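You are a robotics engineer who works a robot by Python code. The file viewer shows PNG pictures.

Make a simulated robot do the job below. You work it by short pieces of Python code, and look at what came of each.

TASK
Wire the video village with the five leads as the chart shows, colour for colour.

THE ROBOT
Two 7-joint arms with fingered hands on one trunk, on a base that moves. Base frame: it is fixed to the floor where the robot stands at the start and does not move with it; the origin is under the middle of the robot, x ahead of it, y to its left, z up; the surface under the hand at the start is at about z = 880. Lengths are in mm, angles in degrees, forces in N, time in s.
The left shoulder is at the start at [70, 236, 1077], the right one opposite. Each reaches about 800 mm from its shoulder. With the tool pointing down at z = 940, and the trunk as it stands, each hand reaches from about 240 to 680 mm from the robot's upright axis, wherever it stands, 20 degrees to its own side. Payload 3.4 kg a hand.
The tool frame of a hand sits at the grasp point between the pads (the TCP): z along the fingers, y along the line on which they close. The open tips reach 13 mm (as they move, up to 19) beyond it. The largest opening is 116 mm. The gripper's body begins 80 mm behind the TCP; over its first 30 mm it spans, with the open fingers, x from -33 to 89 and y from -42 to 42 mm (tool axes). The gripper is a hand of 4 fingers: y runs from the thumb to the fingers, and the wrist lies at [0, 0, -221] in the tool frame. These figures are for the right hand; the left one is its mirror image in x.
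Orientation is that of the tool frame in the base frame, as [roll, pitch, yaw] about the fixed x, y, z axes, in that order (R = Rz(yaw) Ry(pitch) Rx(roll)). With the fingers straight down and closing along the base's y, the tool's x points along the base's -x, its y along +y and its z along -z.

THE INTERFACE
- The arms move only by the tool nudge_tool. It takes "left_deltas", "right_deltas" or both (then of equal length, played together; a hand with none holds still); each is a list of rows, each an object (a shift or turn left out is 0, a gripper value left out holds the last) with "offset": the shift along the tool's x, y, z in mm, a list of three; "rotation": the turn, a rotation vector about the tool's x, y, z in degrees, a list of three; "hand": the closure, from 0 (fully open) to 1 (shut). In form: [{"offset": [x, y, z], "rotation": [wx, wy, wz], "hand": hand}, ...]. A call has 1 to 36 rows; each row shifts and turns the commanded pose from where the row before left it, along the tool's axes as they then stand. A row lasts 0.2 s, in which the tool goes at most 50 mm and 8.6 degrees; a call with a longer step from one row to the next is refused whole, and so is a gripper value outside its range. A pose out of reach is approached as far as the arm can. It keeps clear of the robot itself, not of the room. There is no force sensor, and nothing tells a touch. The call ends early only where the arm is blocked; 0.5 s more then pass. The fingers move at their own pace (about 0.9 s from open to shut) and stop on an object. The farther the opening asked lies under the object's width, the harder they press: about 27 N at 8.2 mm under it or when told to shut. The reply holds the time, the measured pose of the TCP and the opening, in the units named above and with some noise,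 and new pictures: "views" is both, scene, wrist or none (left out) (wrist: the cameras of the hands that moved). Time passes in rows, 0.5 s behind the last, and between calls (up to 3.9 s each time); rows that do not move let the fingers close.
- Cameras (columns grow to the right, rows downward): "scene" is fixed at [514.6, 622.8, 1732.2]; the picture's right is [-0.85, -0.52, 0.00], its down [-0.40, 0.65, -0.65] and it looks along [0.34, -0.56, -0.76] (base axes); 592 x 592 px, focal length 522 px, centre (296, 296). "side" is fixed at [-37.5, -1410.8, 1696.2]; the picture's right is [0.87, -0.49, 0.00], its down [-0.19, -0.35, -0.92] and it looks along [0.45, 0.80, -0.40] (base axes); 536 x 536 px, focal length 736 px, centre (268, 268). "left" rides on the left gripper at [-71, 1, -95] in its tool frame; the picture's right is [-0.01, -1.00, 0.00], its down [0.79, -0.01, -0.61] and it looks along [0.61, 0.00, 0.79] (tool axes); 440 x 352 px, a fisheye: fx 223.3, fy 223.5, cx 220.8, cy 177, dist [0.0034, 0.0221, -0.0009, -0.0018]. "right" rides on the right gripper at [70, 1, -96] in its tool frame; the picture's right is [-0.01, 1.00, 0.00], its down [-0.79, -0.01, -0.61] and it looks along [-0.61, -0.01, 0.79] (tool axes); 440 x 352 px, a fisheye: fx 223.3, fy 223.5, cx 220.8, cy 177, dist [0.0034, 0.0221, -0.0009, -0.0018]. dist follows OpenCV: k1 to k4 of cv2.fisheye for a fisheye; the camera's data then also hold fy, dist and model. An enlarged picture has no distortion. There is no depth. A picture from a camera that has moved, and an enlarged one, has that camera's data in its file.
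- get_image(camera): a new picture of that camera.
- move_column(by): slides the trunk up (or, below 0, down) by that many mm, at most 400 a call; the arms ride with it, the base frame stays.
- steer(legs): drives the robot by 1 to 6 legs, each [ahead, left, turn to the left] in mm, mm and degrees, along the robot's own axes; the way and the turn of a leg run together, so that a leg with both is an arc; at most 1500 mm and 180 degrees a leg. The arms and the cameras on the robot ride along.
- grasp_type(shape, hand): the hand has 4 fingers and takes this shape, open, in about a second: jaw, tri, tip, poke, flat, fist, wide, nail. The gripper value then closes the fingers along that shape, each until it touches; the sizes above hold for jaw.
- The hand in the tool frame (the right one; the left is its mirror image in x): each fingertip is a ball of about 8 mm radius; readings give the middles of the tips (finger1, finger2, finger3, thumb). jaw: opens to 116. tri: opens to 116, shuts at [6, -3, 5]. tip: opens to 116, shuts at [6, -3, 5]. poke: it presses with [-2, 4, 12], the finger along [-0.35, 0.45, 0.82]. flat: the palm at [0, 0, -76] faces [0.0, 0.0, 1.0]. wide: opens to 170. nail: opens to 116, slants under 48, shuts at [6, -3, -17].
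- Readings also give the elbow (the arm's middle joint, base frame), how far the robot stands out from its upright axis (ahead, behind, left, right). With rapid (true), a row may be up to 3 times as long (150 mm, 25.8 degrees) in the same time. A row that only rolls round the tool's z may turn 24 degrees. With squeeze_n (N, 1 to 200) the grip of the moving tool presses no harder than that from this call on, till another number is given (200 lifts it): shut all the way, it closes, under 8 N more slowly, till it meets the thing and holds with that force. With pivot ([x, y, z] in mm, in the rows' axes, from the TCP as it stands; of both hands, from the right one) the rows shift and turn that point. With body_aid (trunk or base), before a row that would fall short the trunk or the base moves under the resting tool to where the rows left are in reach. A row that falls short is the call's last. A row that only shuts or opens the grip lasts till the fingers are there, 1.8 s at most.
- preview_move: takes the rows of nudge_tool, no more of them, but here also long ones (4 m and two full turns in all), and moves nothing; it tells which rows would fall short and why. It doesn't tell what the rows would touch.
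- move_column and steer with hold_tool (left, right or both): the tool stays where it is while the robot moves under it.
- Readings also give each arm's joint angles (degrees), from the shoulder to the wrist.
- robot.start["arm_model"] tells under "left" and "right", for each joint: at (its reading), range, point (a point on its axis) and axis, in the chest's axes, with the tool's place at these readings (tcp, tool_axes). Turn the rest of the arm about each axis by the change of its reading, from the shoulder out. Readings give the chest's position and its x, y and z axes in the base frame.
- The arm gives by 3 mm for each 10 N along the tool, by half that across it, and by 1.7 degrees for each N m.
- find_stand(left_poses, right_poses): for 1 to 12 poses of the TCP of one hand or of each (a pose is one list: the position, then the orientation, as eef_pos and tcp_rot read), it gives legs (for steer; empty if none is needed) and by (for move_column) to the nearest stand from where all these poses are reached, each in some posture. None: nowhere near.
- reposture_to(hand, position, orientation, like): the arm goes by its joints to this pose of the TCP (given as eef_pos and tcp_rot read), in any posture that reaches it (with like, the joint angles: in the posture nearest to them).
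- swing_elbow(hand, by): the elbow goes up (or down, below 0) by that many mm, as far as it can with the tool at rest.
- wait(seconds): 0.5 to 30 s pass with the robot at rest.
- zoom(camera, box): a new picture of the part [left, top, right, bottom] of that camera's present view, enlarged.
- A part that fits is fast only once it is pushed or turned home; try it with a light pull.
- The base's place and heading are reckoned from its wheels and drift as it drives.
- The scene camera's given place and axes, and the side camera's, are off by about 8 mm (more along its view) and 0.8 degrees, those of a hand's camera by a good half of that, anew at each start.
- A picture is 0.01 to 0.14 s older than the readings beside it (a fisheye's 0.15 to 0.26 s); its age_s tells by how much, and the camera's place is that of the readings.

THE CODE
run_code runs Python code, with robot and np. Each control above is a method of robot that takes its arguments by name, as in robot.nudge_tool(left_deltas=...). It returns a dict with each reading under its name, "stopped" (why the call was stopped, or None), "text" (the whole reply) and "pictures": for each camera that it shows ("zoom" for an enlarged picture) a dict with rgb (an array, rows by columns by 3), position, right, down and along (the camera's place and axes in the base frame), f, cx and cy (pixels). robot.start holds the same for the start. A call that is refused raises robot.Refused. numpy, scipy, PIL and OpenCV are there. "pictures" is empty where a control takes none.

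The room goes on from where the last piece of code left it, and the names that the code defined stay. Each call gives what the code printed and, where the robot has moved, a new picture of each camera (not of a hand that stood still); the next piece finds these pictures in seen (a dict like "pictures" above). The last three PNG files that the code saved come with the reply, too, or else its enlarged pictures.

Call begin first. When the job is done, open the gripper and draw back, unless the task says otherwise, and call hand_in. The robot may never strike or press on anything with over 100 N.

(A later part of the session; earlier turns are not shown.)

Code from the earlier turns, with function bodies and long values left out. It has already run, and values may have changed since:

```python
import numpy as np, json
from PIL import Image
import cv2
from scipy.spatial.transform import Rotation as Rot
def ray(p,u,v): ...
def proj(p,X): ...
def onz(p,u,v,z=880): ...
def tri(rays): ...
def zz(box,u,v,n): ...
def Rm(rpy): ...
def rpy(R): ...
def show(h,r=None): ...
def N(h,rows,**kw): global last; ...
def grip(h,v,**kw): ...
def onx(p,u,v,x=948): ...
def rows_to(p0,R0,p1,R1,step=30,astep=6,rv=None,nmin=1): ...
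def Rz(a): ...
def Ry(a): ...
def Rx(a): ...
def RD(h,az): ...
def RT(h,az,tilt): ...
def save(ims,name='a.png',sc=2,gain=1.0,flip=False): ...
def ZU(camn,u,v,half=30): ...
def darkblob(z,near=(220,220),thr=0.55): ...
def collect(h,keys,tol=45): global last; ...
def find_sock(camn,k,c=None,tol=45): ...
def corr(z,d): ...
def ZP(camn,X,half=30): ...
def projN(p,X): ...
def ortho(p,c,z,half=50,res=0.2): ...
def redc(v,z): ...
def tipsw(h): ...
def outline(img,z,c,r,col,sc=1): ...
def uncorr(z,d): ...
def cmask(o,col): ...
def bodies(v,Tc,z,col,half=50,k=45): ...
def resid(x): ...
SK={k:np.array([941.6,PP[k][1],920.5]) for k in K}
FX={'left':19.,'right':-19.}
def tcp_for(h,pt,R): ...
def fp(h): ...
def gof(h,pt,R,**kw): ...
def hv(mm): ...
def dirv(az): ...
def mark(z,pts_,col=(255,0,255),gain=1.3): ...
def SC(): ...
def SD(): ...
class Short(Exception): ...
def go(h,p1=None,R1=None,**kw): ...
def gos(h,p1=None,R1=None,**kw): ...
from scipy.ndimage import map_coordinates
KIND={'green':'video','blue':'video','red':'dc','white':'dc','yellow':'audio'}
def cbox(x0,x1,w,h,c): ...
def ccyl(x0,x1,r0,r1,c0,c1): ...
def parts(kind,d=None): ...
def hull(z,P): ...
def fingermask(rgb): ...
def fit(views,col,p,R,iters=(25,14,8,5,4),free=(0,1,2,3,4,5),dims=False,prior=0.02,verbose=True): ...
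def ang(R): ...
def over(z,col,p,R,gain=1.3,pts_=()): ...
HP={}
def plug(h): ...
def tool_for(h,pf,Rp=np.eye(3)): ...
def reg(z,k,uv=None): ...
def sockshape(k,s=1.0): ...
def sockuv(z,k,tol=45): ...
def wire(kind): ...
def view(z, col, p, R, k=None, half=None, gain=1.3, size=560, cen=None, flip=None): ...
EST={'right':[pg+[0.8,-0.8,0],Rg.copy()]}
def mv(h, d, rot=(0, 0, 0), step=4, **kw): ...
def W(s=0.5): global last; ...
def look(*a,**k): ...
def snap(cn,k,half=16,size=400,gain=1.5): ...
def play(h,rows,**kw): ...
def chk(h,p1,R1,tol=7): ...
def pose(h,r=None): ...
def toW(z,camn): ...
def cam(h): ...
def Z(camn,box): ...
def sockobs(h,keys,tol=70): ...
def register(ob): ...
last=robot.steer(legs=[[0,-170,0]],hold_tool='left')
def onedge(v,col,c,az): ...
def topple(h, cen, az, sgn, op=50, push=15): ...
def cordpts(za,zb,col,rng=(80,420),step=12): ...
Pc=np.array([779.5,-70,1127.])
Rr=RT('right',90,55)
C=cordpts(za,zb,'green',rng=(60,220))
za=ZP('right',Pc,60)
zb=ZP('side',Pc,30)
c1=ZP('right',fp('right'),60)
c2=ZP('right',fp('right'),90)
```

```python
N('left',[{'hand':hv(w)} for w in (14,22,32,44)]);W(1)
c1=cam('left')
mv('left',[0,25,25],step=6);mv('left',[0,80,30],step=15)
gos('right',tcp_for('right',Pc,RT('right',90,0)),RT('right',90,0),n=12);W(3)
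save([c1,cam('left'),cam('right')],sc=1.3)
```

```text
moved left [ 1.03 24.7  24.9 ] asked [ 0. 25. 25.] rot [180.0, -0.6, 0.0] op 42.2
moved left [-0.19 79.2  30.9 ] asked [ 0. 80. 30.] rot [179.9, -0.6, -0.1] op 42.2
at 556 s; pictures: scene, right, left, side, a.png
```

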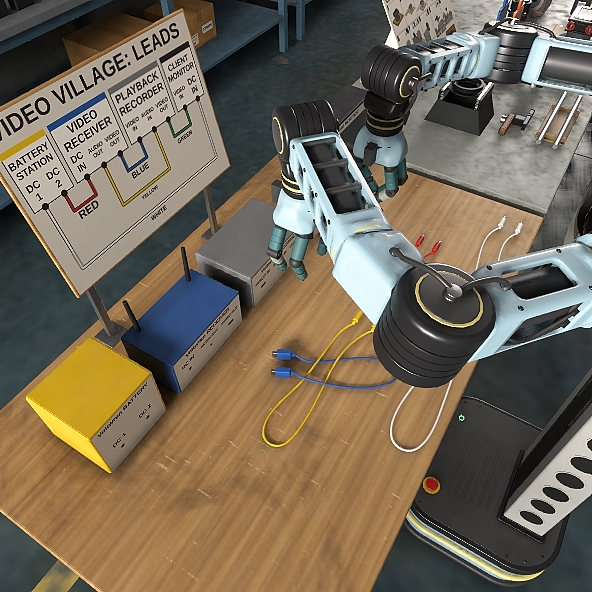

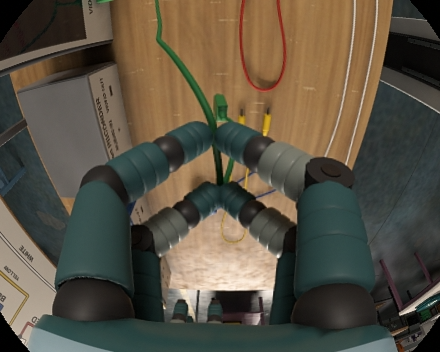

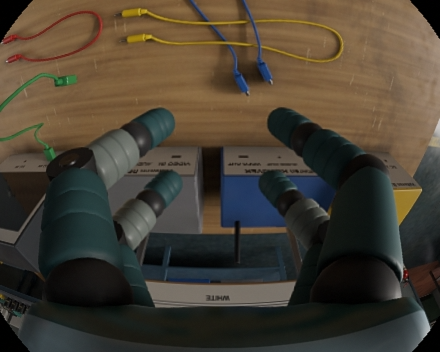

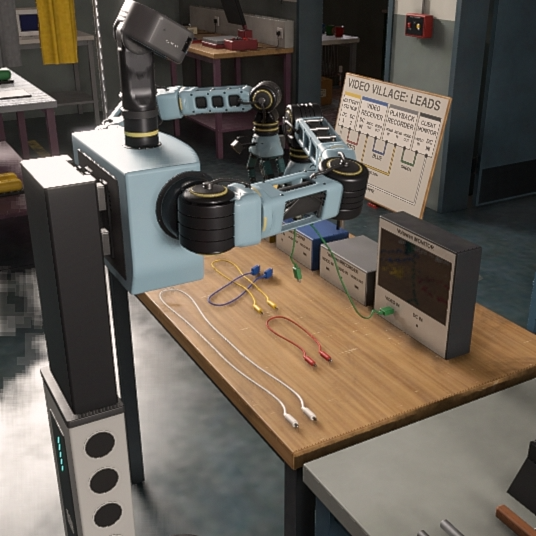

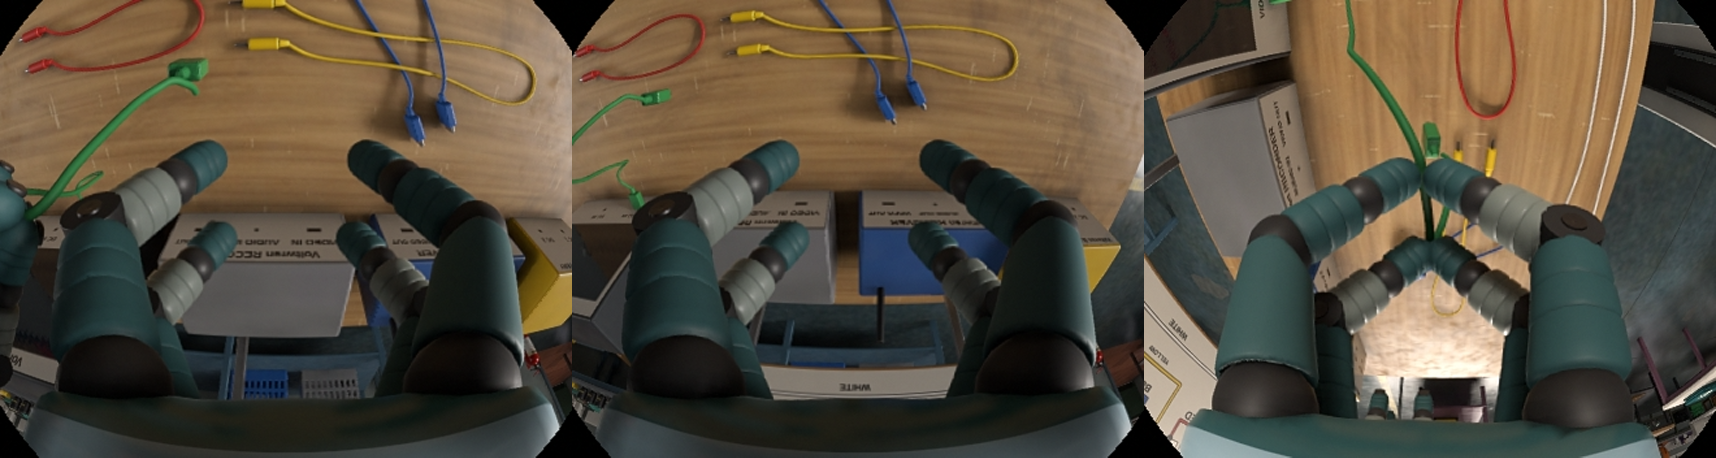

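```python
Gp,res=tri([ray(SD(),297,273),ray(cam('left'),66,80),ray(cam('right'),221,107)]);print(Gp,res)
vw=[ZP('side',Gp,22),ZP('left',Gp,30),ZP('right',Gp,30)]
def fitscan(vw,col,cen,R0,rolls=(0,45,90,135)):
    out=[]
    for r in rolls:
        R=R0@Rx(r); p,R=fit(vw,col,cen+13*R[:,0],R,iters=(40,25,14,8,5),verbose=False)
        sc=0
        for z in vw:
            m=np.zeros(z['rgb'].shape[:2],np.uint8); cv2.fillConvexPoly(m,np.round(hull(z,p+parts(KIND[col])[0]@R.T)[0]).astype(np.int32),1)
            cm=cmask(z['rgb'],col); ring=(cv2.dilate(m,np.ones((15,15),np.uint8))>0)&(m==0)
            sc+=cm[m>0].mean()-cm[ring].mean()
        out.append((sc,p,R))
    out.sort(key=lambda t:-t[0]); return fit(vw,col,*out[0][1:],iters=(5,4))
pg,Rg=fitscan(vw,'green',Gp,Ry(90));print(Rg,np.degrees(np.arctan2(Rg[1,2],Rg[0,2])))
save([view(v,'green',pg,Rg,half=30,cen=Gp,size=440) for v in vw],sc=1)
```

```text
[778.53 -73.07 990.62] [1.58, 1.78, 1.89]
green front [780.2  -72.91 978.79] az 19.3 pitch(up) -80.0 roll 19.8 n [43 71  9] rms 0.73 
[[ 0.16  0.    0.99]
 [ 0.06  1.   -0.01]
 [-0.98  0.06  0.16]] -0.735627620727619
at 557 s; pictures: a.png
```

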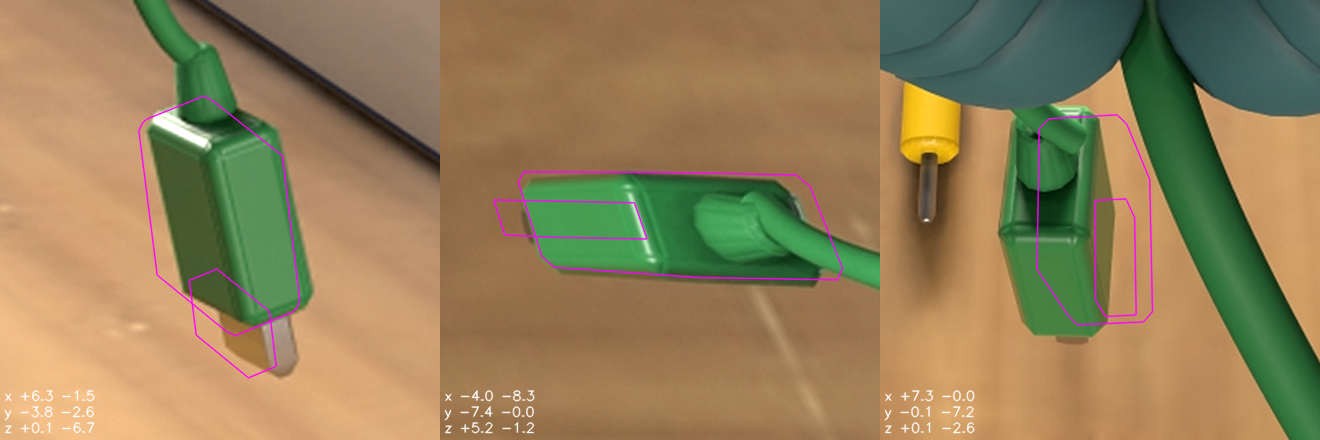

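```python
gos('right',tcp_for('right',Pc+[0,0,5],RT('right',50,0)),RT('right',50,0),n=16)
go('left',[740,190,1080],RT('left',-110,0));go('left',[720,130,1030],RT('left',-220,-25));show('left')
gof('left',np.array([779,-73,1000])-100*dirv(-40),RT('left',-220,-75));show('left');W(3)
Gp=np.array([779,-73,995.])
ims=[]
for i in range(2):
    vw=[ZP('side',Gp,22),ZP('left',Gp,45),ZP('scene',Gp,25)]
    ims.append(np.hstack([view(v,None,pg,Rg,half=40,cen=Gp,size=400) for v in vw]));W(0.6)
Image.fromarray(np.vstack(ims)).save('a.png')
```

```text
left [720.8, 131.6, 1030.4] [-179.9, 24.6, 140.2] op 42.2 J [87.2, 99.3, -100.2, 134.7, -97.1, 55.9, -94.4] elb [391.0, 341.3, 1287.8] stop None
left [699.6, -8.6, 1018.0] [178.8, 75.0, 139.1] op 42.3 J [89.8, 91.0, -147.9, 140.4, -82.4, -29.3, -138.5] elb [415.3, 343.5, 1257.0] stop None
at 580 s; pictures: scene, right, left, side, a.png
```

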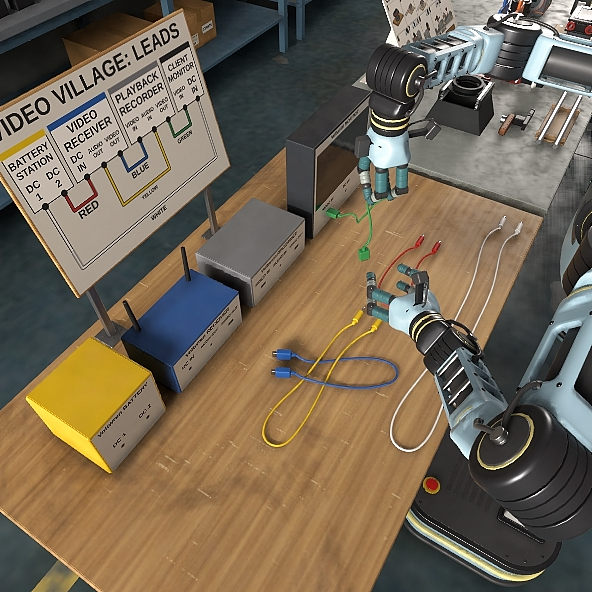

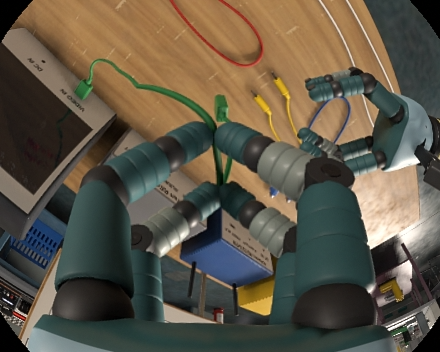

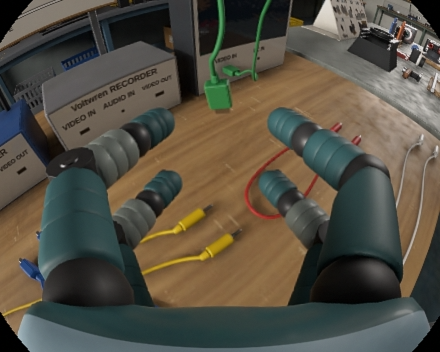

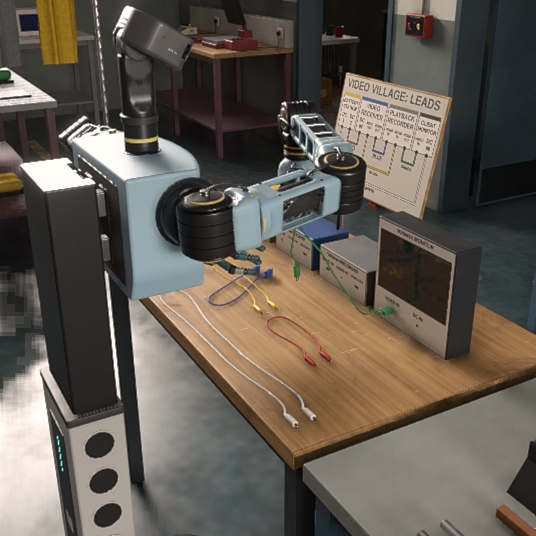

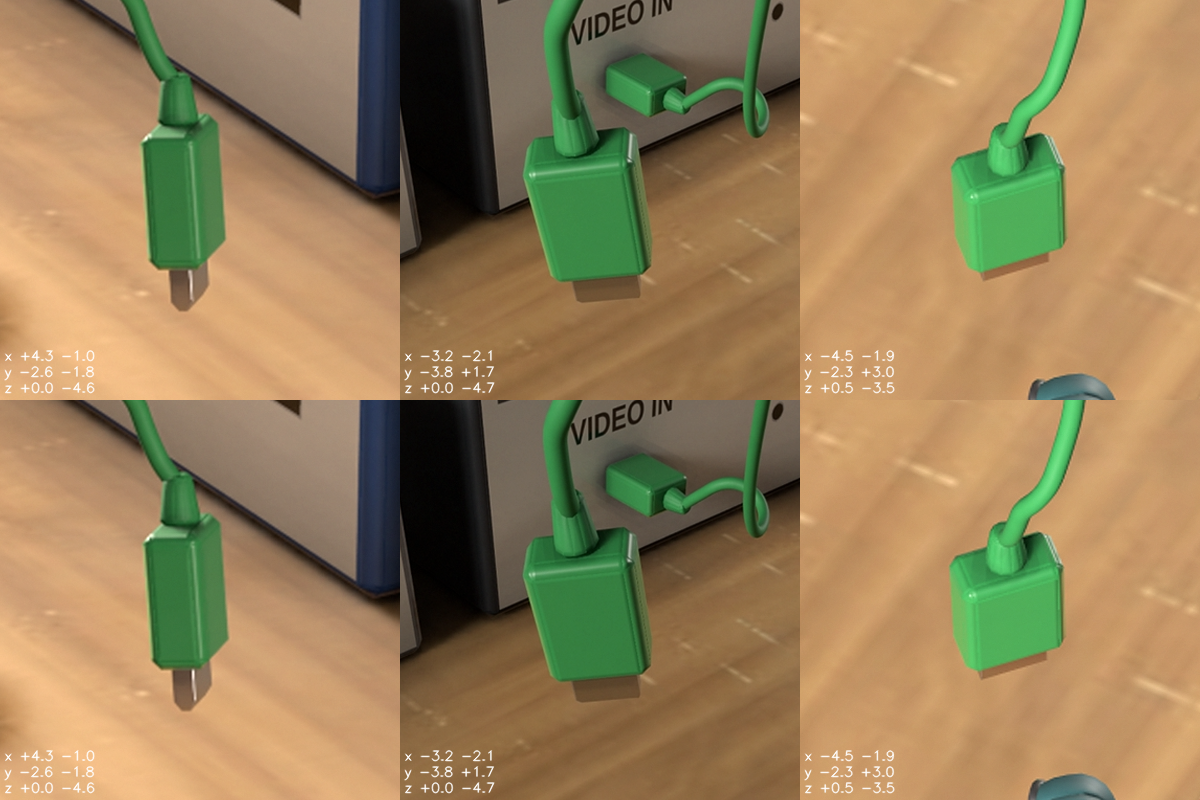

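```python
pg,Rg=fitscan(vw,'green',np.array([776,-73,995.]),Rz(-40)@Ry(90),rolls=(0,));print(Rg,np.degrees(np.arctan2(Rg[1,2],Rg[0,2])))
im1=np.hstack([view(v,'green',pg,Rg,half=30,cen=pg-10*Rg[:,0],size=400) for v in vw])
def grasp_pose(h,pg,Rg,tilt,depth,zoff=0):
    # Rg: plug frame with its z toward the palm
    R=Rg@RT(h,0,tilt); pt=pg-depth*Rg[:,0]+zoff*Rg[:,2]
    return tcp_for(h,pt,R),R
Rg=Rg@Rx(180) if Rg[:,2]@dirv(-40)>0 else Rg
p1,R1=grasp_pose('left',pg,Rg,20,16.5,-1);print(p1,rpy(R1),R1)
go('left',p1-40*R1[:,2],R1,step=15);show('left');W(0.7)
Image.fromarray(im1).save('a.png')
vw=[ZP('side',Gp,22),ZP('left',Gp,45),ZP('scene',Gp,25)]
pg,Rg=fit(vw,'green',pg,Rg)
Image.fromarray(np.hstack([view(v,'green',pg,Rg,half=30,cen=pg-10*Rg[:,0],size=400) for v in vw])).save('b.png')
```

```text
green front [777.78 -71.84 983.81] az -84.9 pitch(up) -82.0 roll -43.9 n [118  34  81] rms 0.36 
[[ 0.01  0.66  0.75]
 [-0.14  0.75 -0.65]
 [-0.99 -0.1   0.1 ]] -40.75774218210673
[ 779.8   -68.97 1019.69] [-158.38   74.78  159.61] [[-0.25  0.66  0.71]
 [ 0.09  0.75 -0.66]
 [-0.96 -0.1  -0.24]]
left [752.5, -40.3, 1030.2] [-157.9, 75.1, 160.4] op 42.3 J [78.7, 76.8, -129.2, 133.3, -70.8, -30.8, -133.9] elb [483.6, 328.0, 1260.8] stop None
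green front [780.18 -73.79 983.8 ] az -87.7 pitch(up) -79.1 roll 133.1 n [118  26  98] rms 0.29
at 582 s; pictures: scene, left, side, a.png, b.png
```

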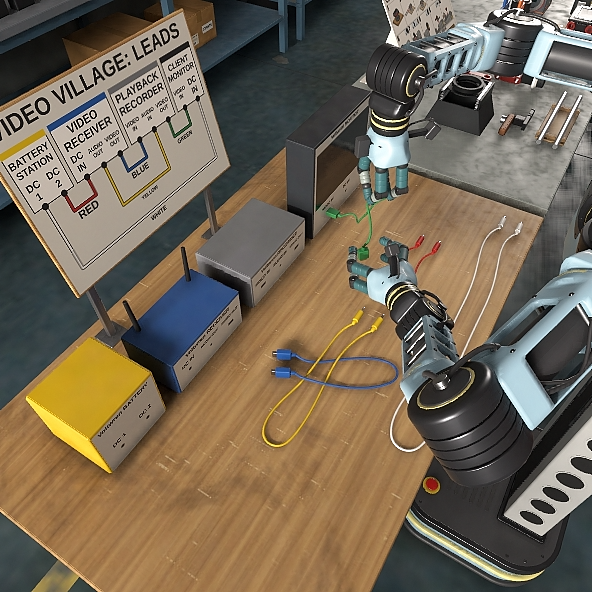

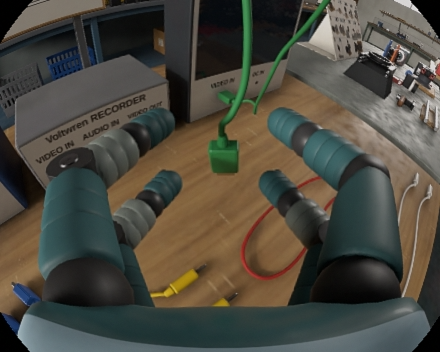

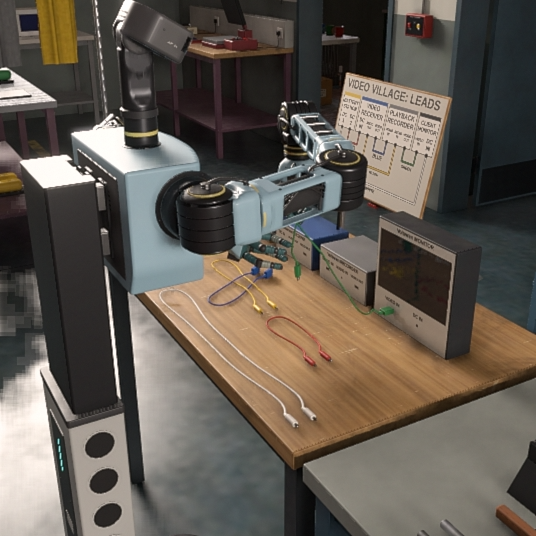

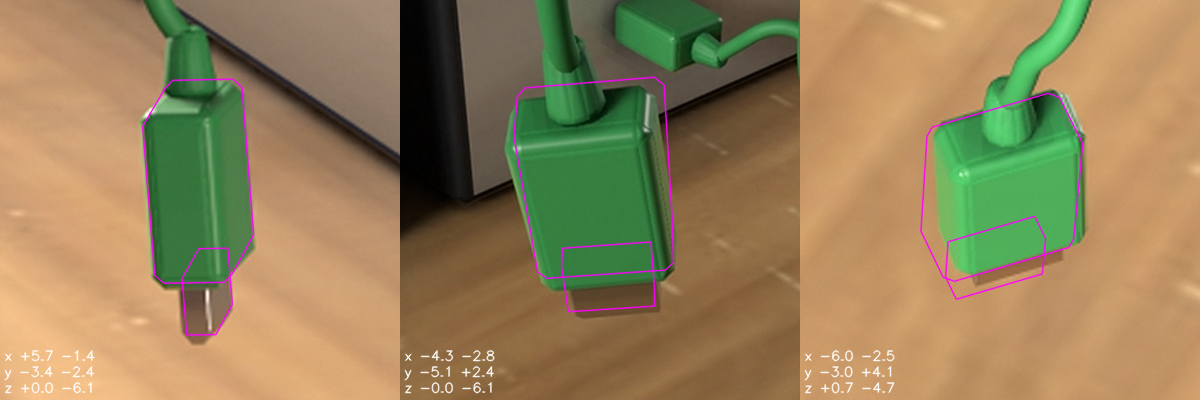

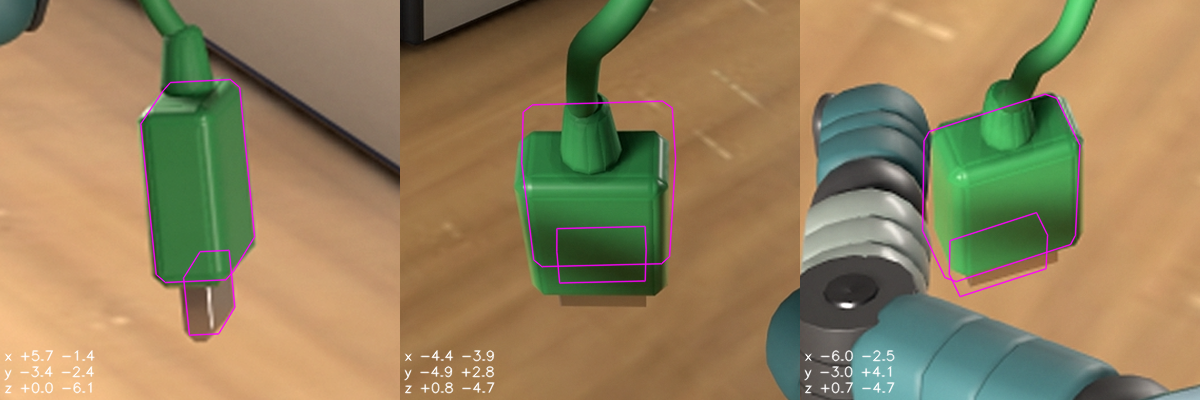

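```python
pg2=pg+[-1.5,2,-2]
p1,R1=grasp_pose('left',pg2,Rg,20,16.5,-1)
go('left',p1,R1,step=8);show('left');W(1)
vw=[ZP('side',Gp,22),ZP('left',Gp,50),ZP('scene',Gp,25),ZP('right',Gp,30)]
def tipsA(h):
    p,R=pose(h); return [p+R@np.array(t) for t in last[h+'_fingertips']]
def withtips(z,h):
    im=z['rgb'].copy()
    for t in tipsA(h): outline(im,z,t,8,(255,255,0))
    return dict(z,rgb=im)
Image.fromarray(np.hstack([view(withtips(v,'left'),'green',pg2,Rg,half=35,cen=pg-15*Rg[:,0],size=440) for v in vw])).save('a.png')
```

```text
left [782.0, -66.8, 1018.5] [-148.2, 75.1, 169.3] op 42.3 J [74.5, 68.0, -122.6, 127.2, -66.8, -32.1, -131.9] elb [519.2, 312.2, 1239.7] stop None
at 585 s; pictures: scene, left, side, a.png
```

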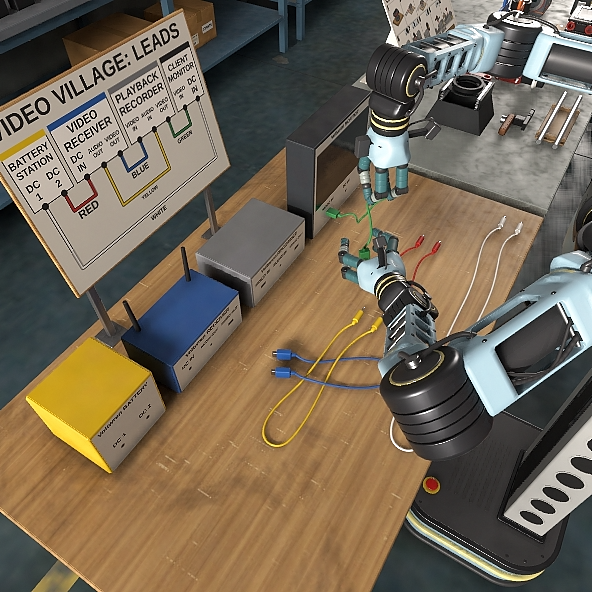

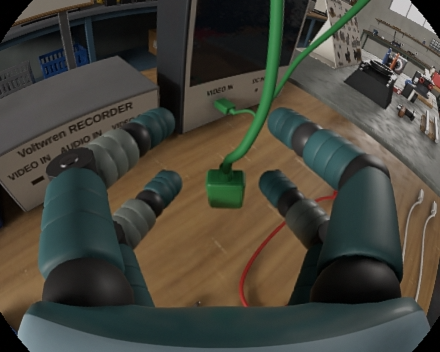

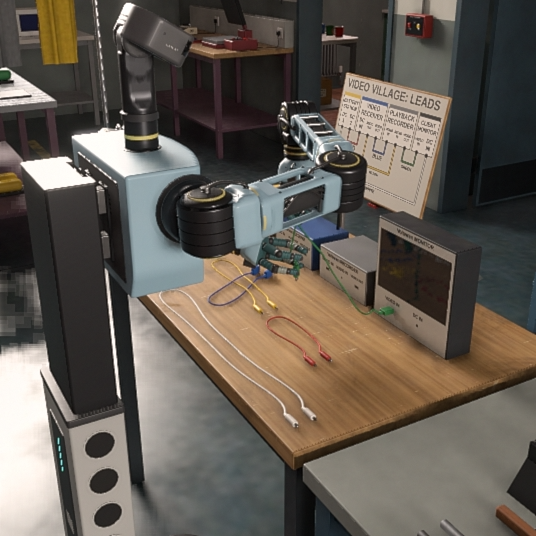

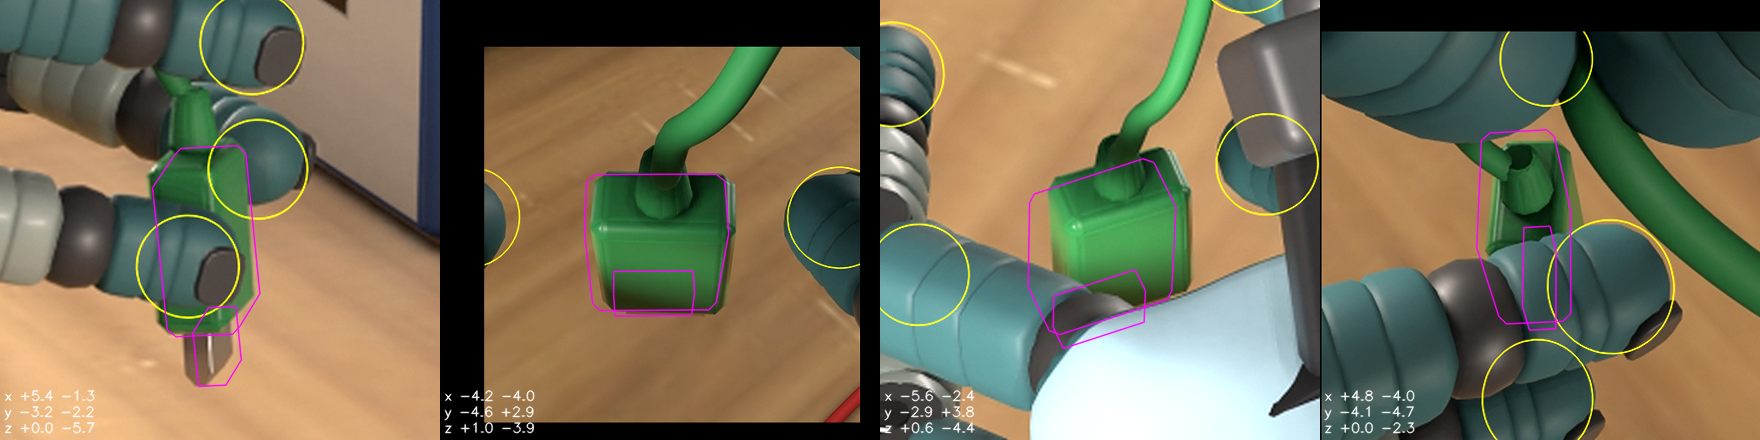

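```python
N('left',[{'offset':[0,-2.5,-2.7]}])
N('left',[{'hand':hv(w)} for w in (36,32,28,25,22,19,16,13,11)],squeeze_n=200);W(2);print(last['left_opening'],last['left_fingertips'])
vw=[ZP('side',Gp,22),ZP('left',Gp,50),ZP('scene',Gp,25)]
Image.fromarray(np.hstack([view(v,'green',pg2,Rg,half=35,cen=pg-15*Rg[:,0],size=440) for v in vw])).save('a.png')
```

```text
17.3 [[-18.8, 1.6, -2.1], [18.9, 14.8, 3.5], [18.6, -16.1, 2.8], [-19.1, -9.4, 0.5]]
at 603 s; pictures: scene, left, side, a.png
```

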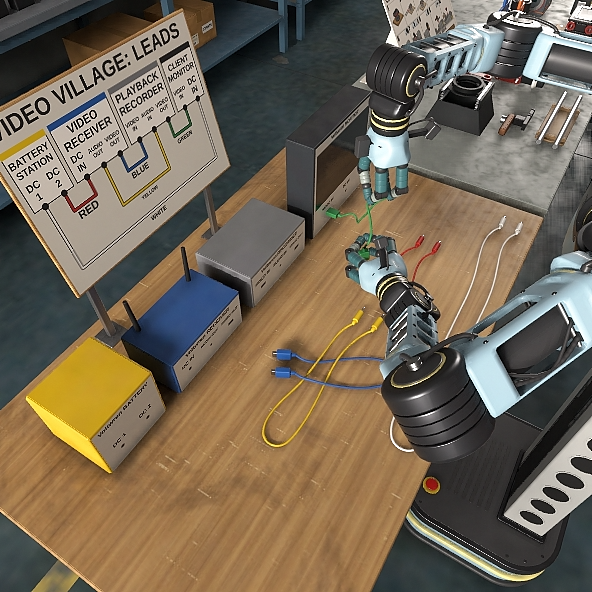

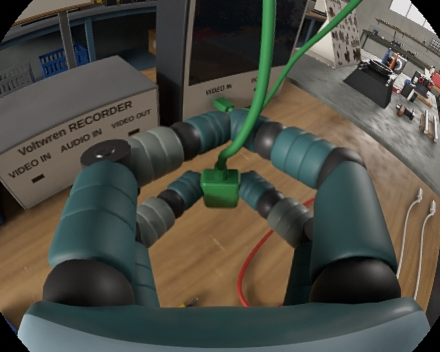

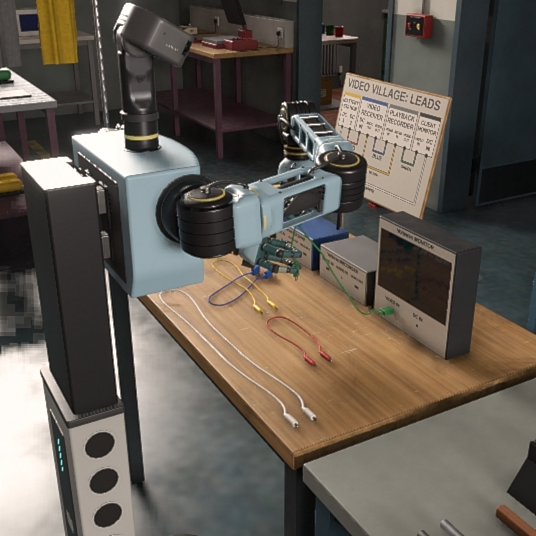

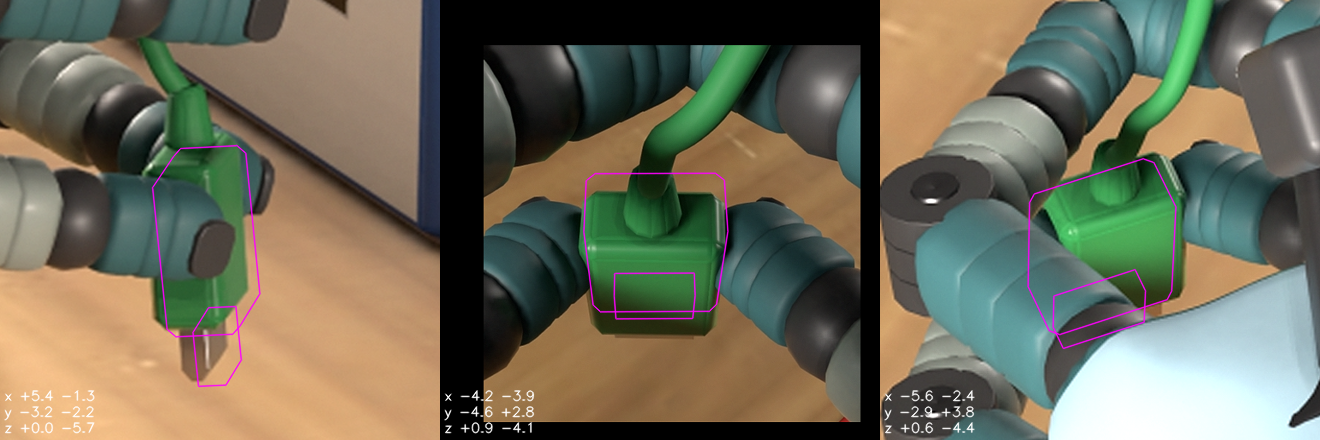

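```python
p,R=pose('left'); Rg_=R@RT('left',0,20).T
HP['left']=(np.array([FX['left'],0,3.5])+RT('left',0,20).T@np.array([17.5,0,0]),RT('left',0,20).T)
gos('right',tcp_for('right',[835,-135,1075],RT('right',70,0)),RT('right',70,0),n=12)
N('right',[{'hand':hv(w)} for w in (8,20,36)],squeeze_n=200);W(1)
mv('right',[-10,-30,50],step=10);go('right',[740,-360,1100],RT('right',60,0))
c1=cam('left')
gos('left',[790,-30,1040],RT('left',-220,-30),n=14);show('left')
gos('left',[800,-20,1050],RT('left',-170,5),n=14);show('left')
save([c1,cam('left')],sc=1.3)
```

```text
moved right [ -9.64 -29.69  50.1 ] asked [-10. -30.  50.] rot [-179.9, 0.1, -110.0] op 34.3
left [783.4, -49.5, 1030.6] [-172.6, 54.2, 146.2] op 10.2 J [112.9, 62.8, -146.0, 134.0, -3.4, -23.8, -173.8] elb [544.9, 303.6, 1328.1] stop None
['left hand out of reach, approached as far as the arm can: row 8 (row 8: joint 3, 7 at its end (1 is at the shoulder); short by 6.0 mm and 5.0 degrees)', "left joints allow a turn about the tool's z of: [0.0, -360.0]"]
Traceback (most recent call last):
  File "code65", line 8, in <module>
    gos('left',[790,-30,1040],RT('left',-220,-30),n=14);show('left')
    ~~~^^^^^^^^^^^^^^^^^^^^^^^^^^^^^^^^^^^^^^^^^^^^^^^^
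  File "code28", line 18, in gos
    if kw.get('rv') is None: chk(h,p0 if p1 is None else np.array(p1,float),R0 if R1 is None else R1)
                             ~~~^^^^^^^^^^^^^^^^^^^^^^^^^^^^^^^^^^^^^^^^^^^^^^^^^^^^^^^^^^^^^^^^^^^^^
  File "code46", line 11, in chk
    show(h); print([l for l in last['text'].split('\n') if ':' not in l or 'short' in l or 'allow' in l]); raise Short(f'{h} short by {e:.1f} mm {a:.1f} deg')
                                                                                                           ^^^^^^^^^^^^^^^^^^^^^^^^^^^^^^^^^^^^^^^^^^^^^^^^^^^
Short: left short by 23.8 mm 24.8 deg
at 619 s; pictures: scene, right, left, side
```

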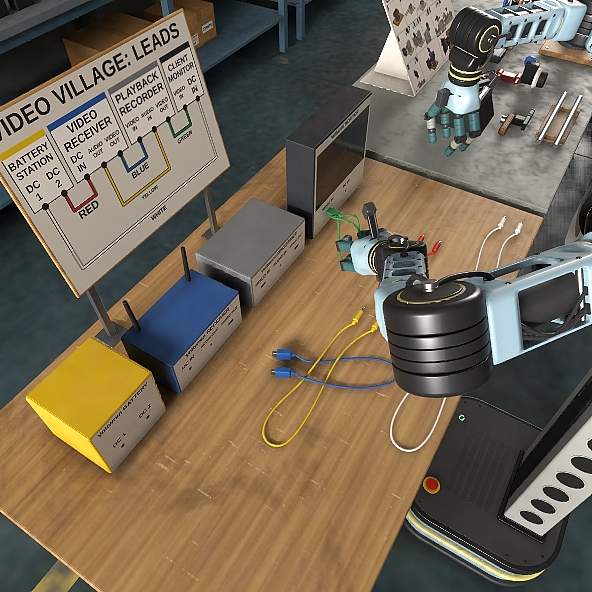

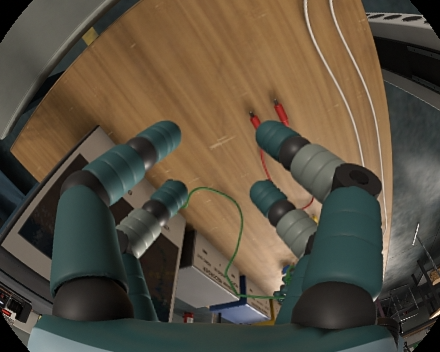

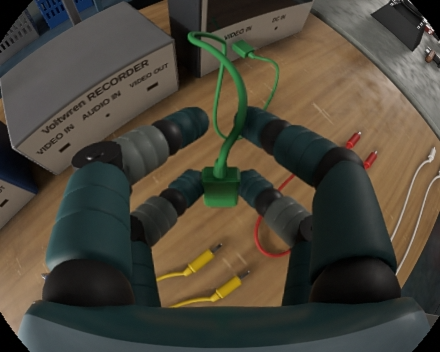

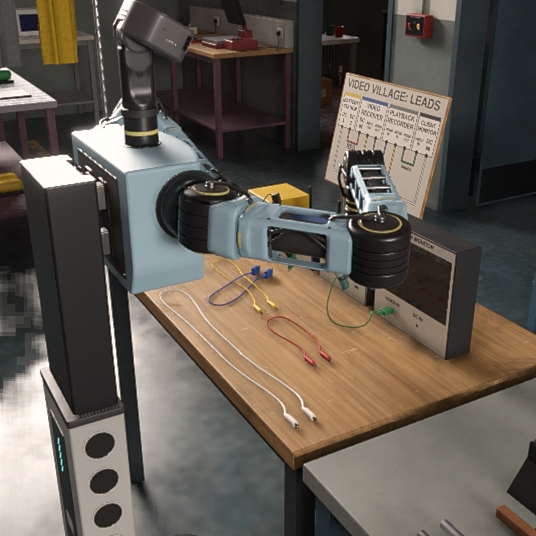

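```python
def prev(h,wps):
    p,R=pose(h); rows=[]
    for p1,R1 in wps:
        p1=np.array(p1,float); rv=Rot.from_matrix(R.T@R1).as_rotvec(degrees=True)
        n=1 if False else max(1,int(np.ceil(np.linalg.norm(rv)/15)))
        rows+=rows_to(p,R,p1,R1,step=1000,astep=15); p,R=p1,R1
    r=robot.preview_move(**{h+'_deltas':rows}); print(r['text']); return r
r=prev('left',[([790,-30,1040],RT('left',-130,-10)),([810,-40,1040],RT('left',-60,10)),([840,-60,1000],RT('left',0,20)),([905,-85,916],RT('left',0,20))])
```

```text
every row is in reach
left fingertips at the last pose, as now bent (base frame): [[890.0, -96.0, 903.0], [925.0, -98.0, 916.0], [925.0, -68.0, 916.0], [890.0, -69.0, 903.0]]
at 619 s; pictures: scene, side
```

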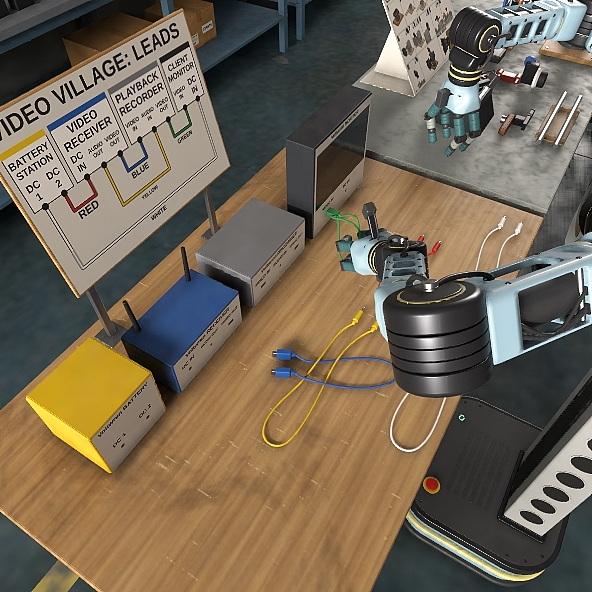

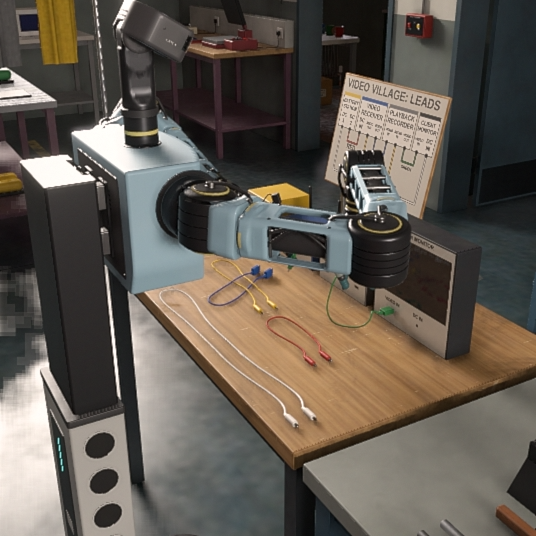

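```python
gos('left',[790,-30,1040],RT('left',-130,-10),n=22);show('left');c1=cam('left')
gos('left',[810,-40,1040],RT('left',-60,10),n=16);show('left');c2=cam('left')
gos('left',[840,-60,1000],RT('left',0,20),n=16);show('left')
save([c1,c2,cam('left')],sc=1.2)
```

```text
left [791.6, -29.0, 1038.2] [179.9, 10.3, -130.1] op 10.2 J [114.9, 31.0, -124.9, 109.6, 94.8, -68.9, -147.5] elb [636.5, 191.3, 1385.9] stop None
left [808.2, -38.4, 1040.1] [180.0, -9.9, -60.0] op 10.2 J [113.0, 39.7, -124.4, 106.9, 102.4, -57.2, -90.7] elb [616.6, 224.1, 1373.2] stop None
left [841.1, -59.0, 999.4] [-180.0, -20.0, 0.2] op 10.2 J [106.5, 30.7, -124.2, 107.4, 74.4, -57.1, -7.5] elb [646.8, 186.3, 1350.2] stop None
at 632 s; pictures: scene, left, side, a.png
```

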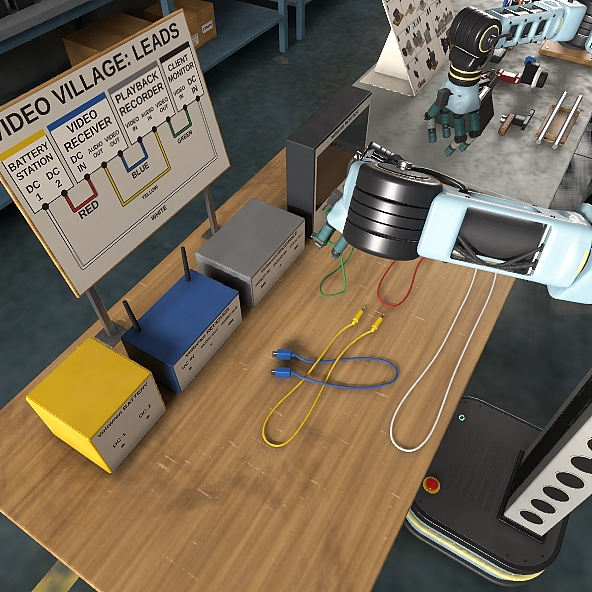

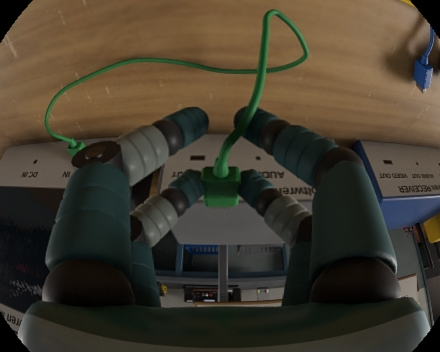

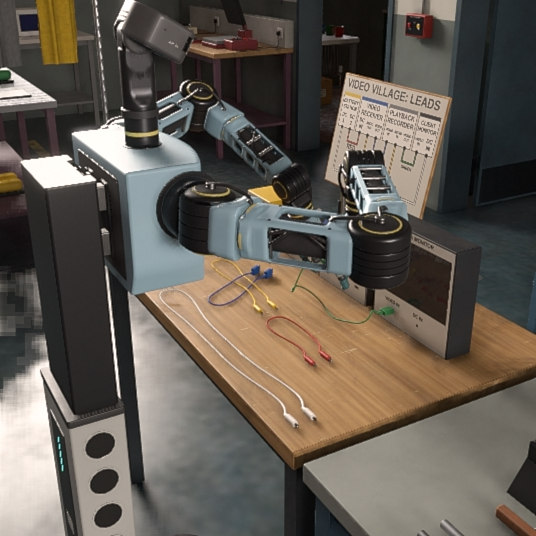

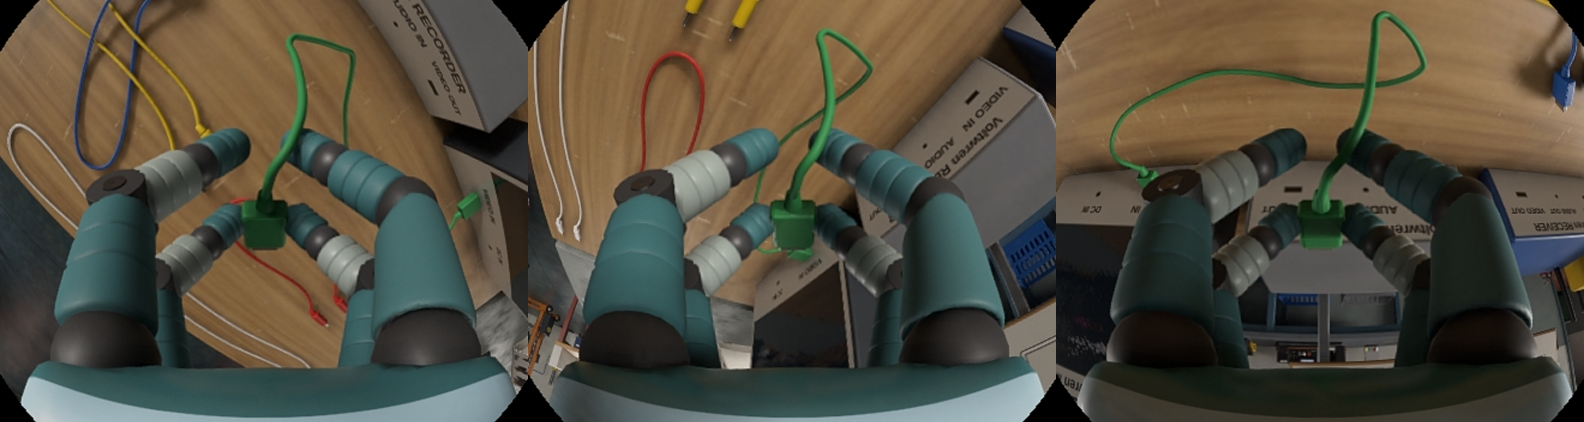

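```python
go('right',[780,-330,1050],RT('right',80,40));go('right',[845,-225,990],RT('right',80,70),step=20);show('right')
k='rcVout'
gos('left',*tool_for('left',SK[k]+[-45,0,25]),n=10)
gos('left',*tool_for('left',SK[k]+[-30,0,0]),n=8);show('left')
EST['left']=list(plug('left'))
look('left','green',k,['left','scene','right'],half=30)
```

```text
right [846.4, -221.8, 989.7] [179.8, 70.3, -99.9] op 34.6 J [44.3, 45.8, -66.8, 85.6, -44.3, 41.8, 1.6] elb [560.7, -582.2, 1153.0] stop None
left [875.1, -83.2, 918.1] [-180.0, -20.0, 0.2] op 10.2 J [92.9, 19.9, -125.1, 89.0, 69.9, -50.5, -8.3] elb [670.0, 138.0, 1294.9] stop None
left [-0.25  0.84 -0.57]
scene [ 0.09 -0.03  0.07]
right [-0.03  0.35  2.17]
est [-30.06   0.12   0.81] [0.1 0.  0. ]
at 643 s; pictures: scene, right, left, side, a.png
```

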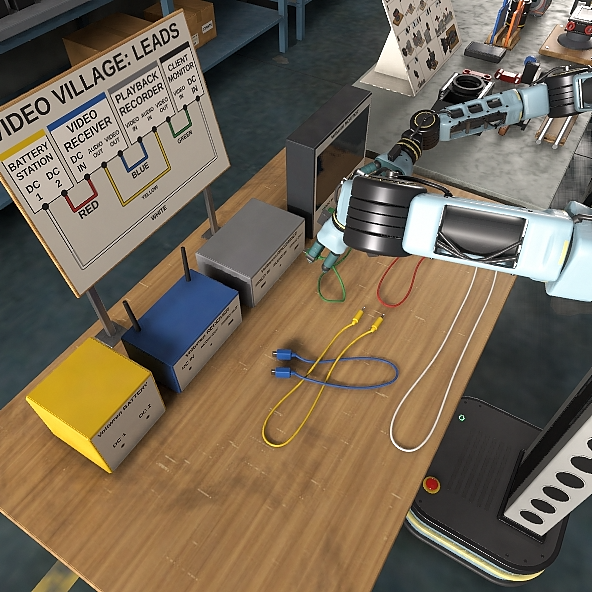

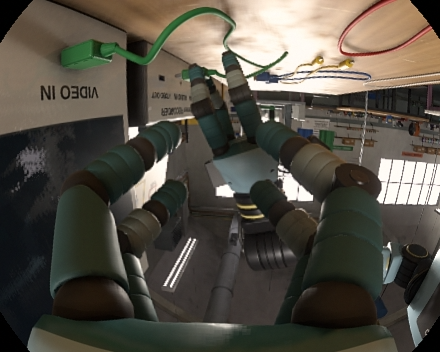

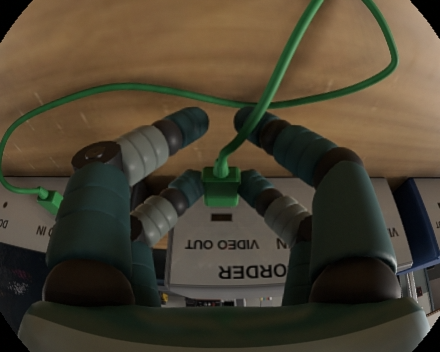

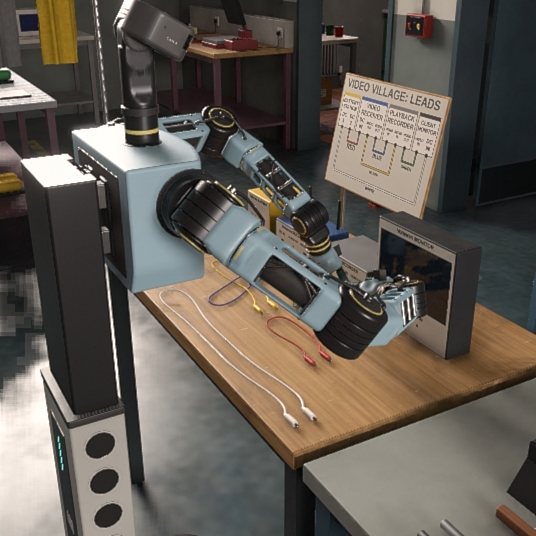

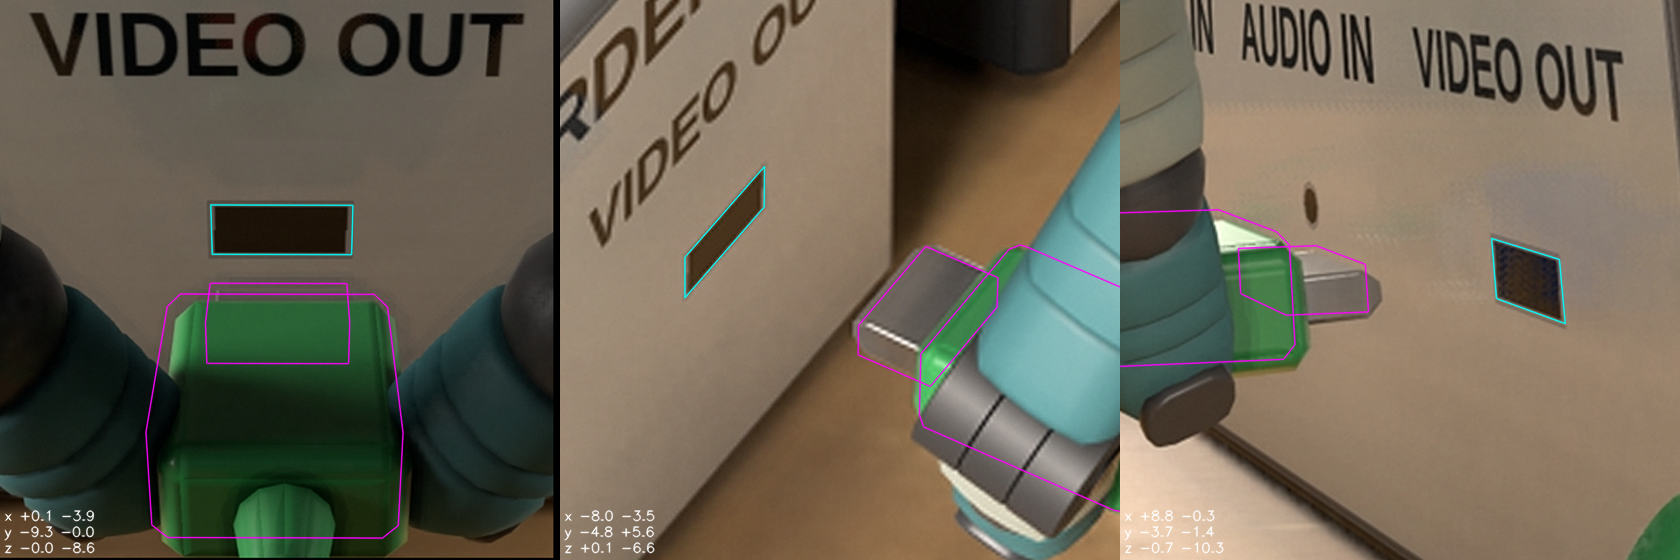

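```python
def adj(h,d=(0,0,0),rot=(0,0,0)):
    EST[h]=[EST[h][0]+np.array(d,float),Rot.from_rotvec(rot,degrees=True).as_matrix()@EST[h][1]]
def aim(h,k,gap,step=4):
    rot=Rot.from_matrix(EST[h][1].T).as_rotvec(degrees=True)
    mv(h,SK[k]-[gap,0,0]-EST[h][0],rot,step=step)
adj('left',[1.1,-0.7,-0.65],[0,-3,0.3])
aim('left',k,13)
look('left','green',k,['left','scene','right'],half=22,fresh=False)
```

```text
moved left [16.8  -0.02  0.4 ] asked [15.89  0.86  1.82] rot [179.9, -16.9, -0.3] op 10.2
no socket
left None
scene None
right None
est [-13.   0.   0.] [-0. -0. -0.]
at 645 s; pictures: scene, left, side, a.png
```

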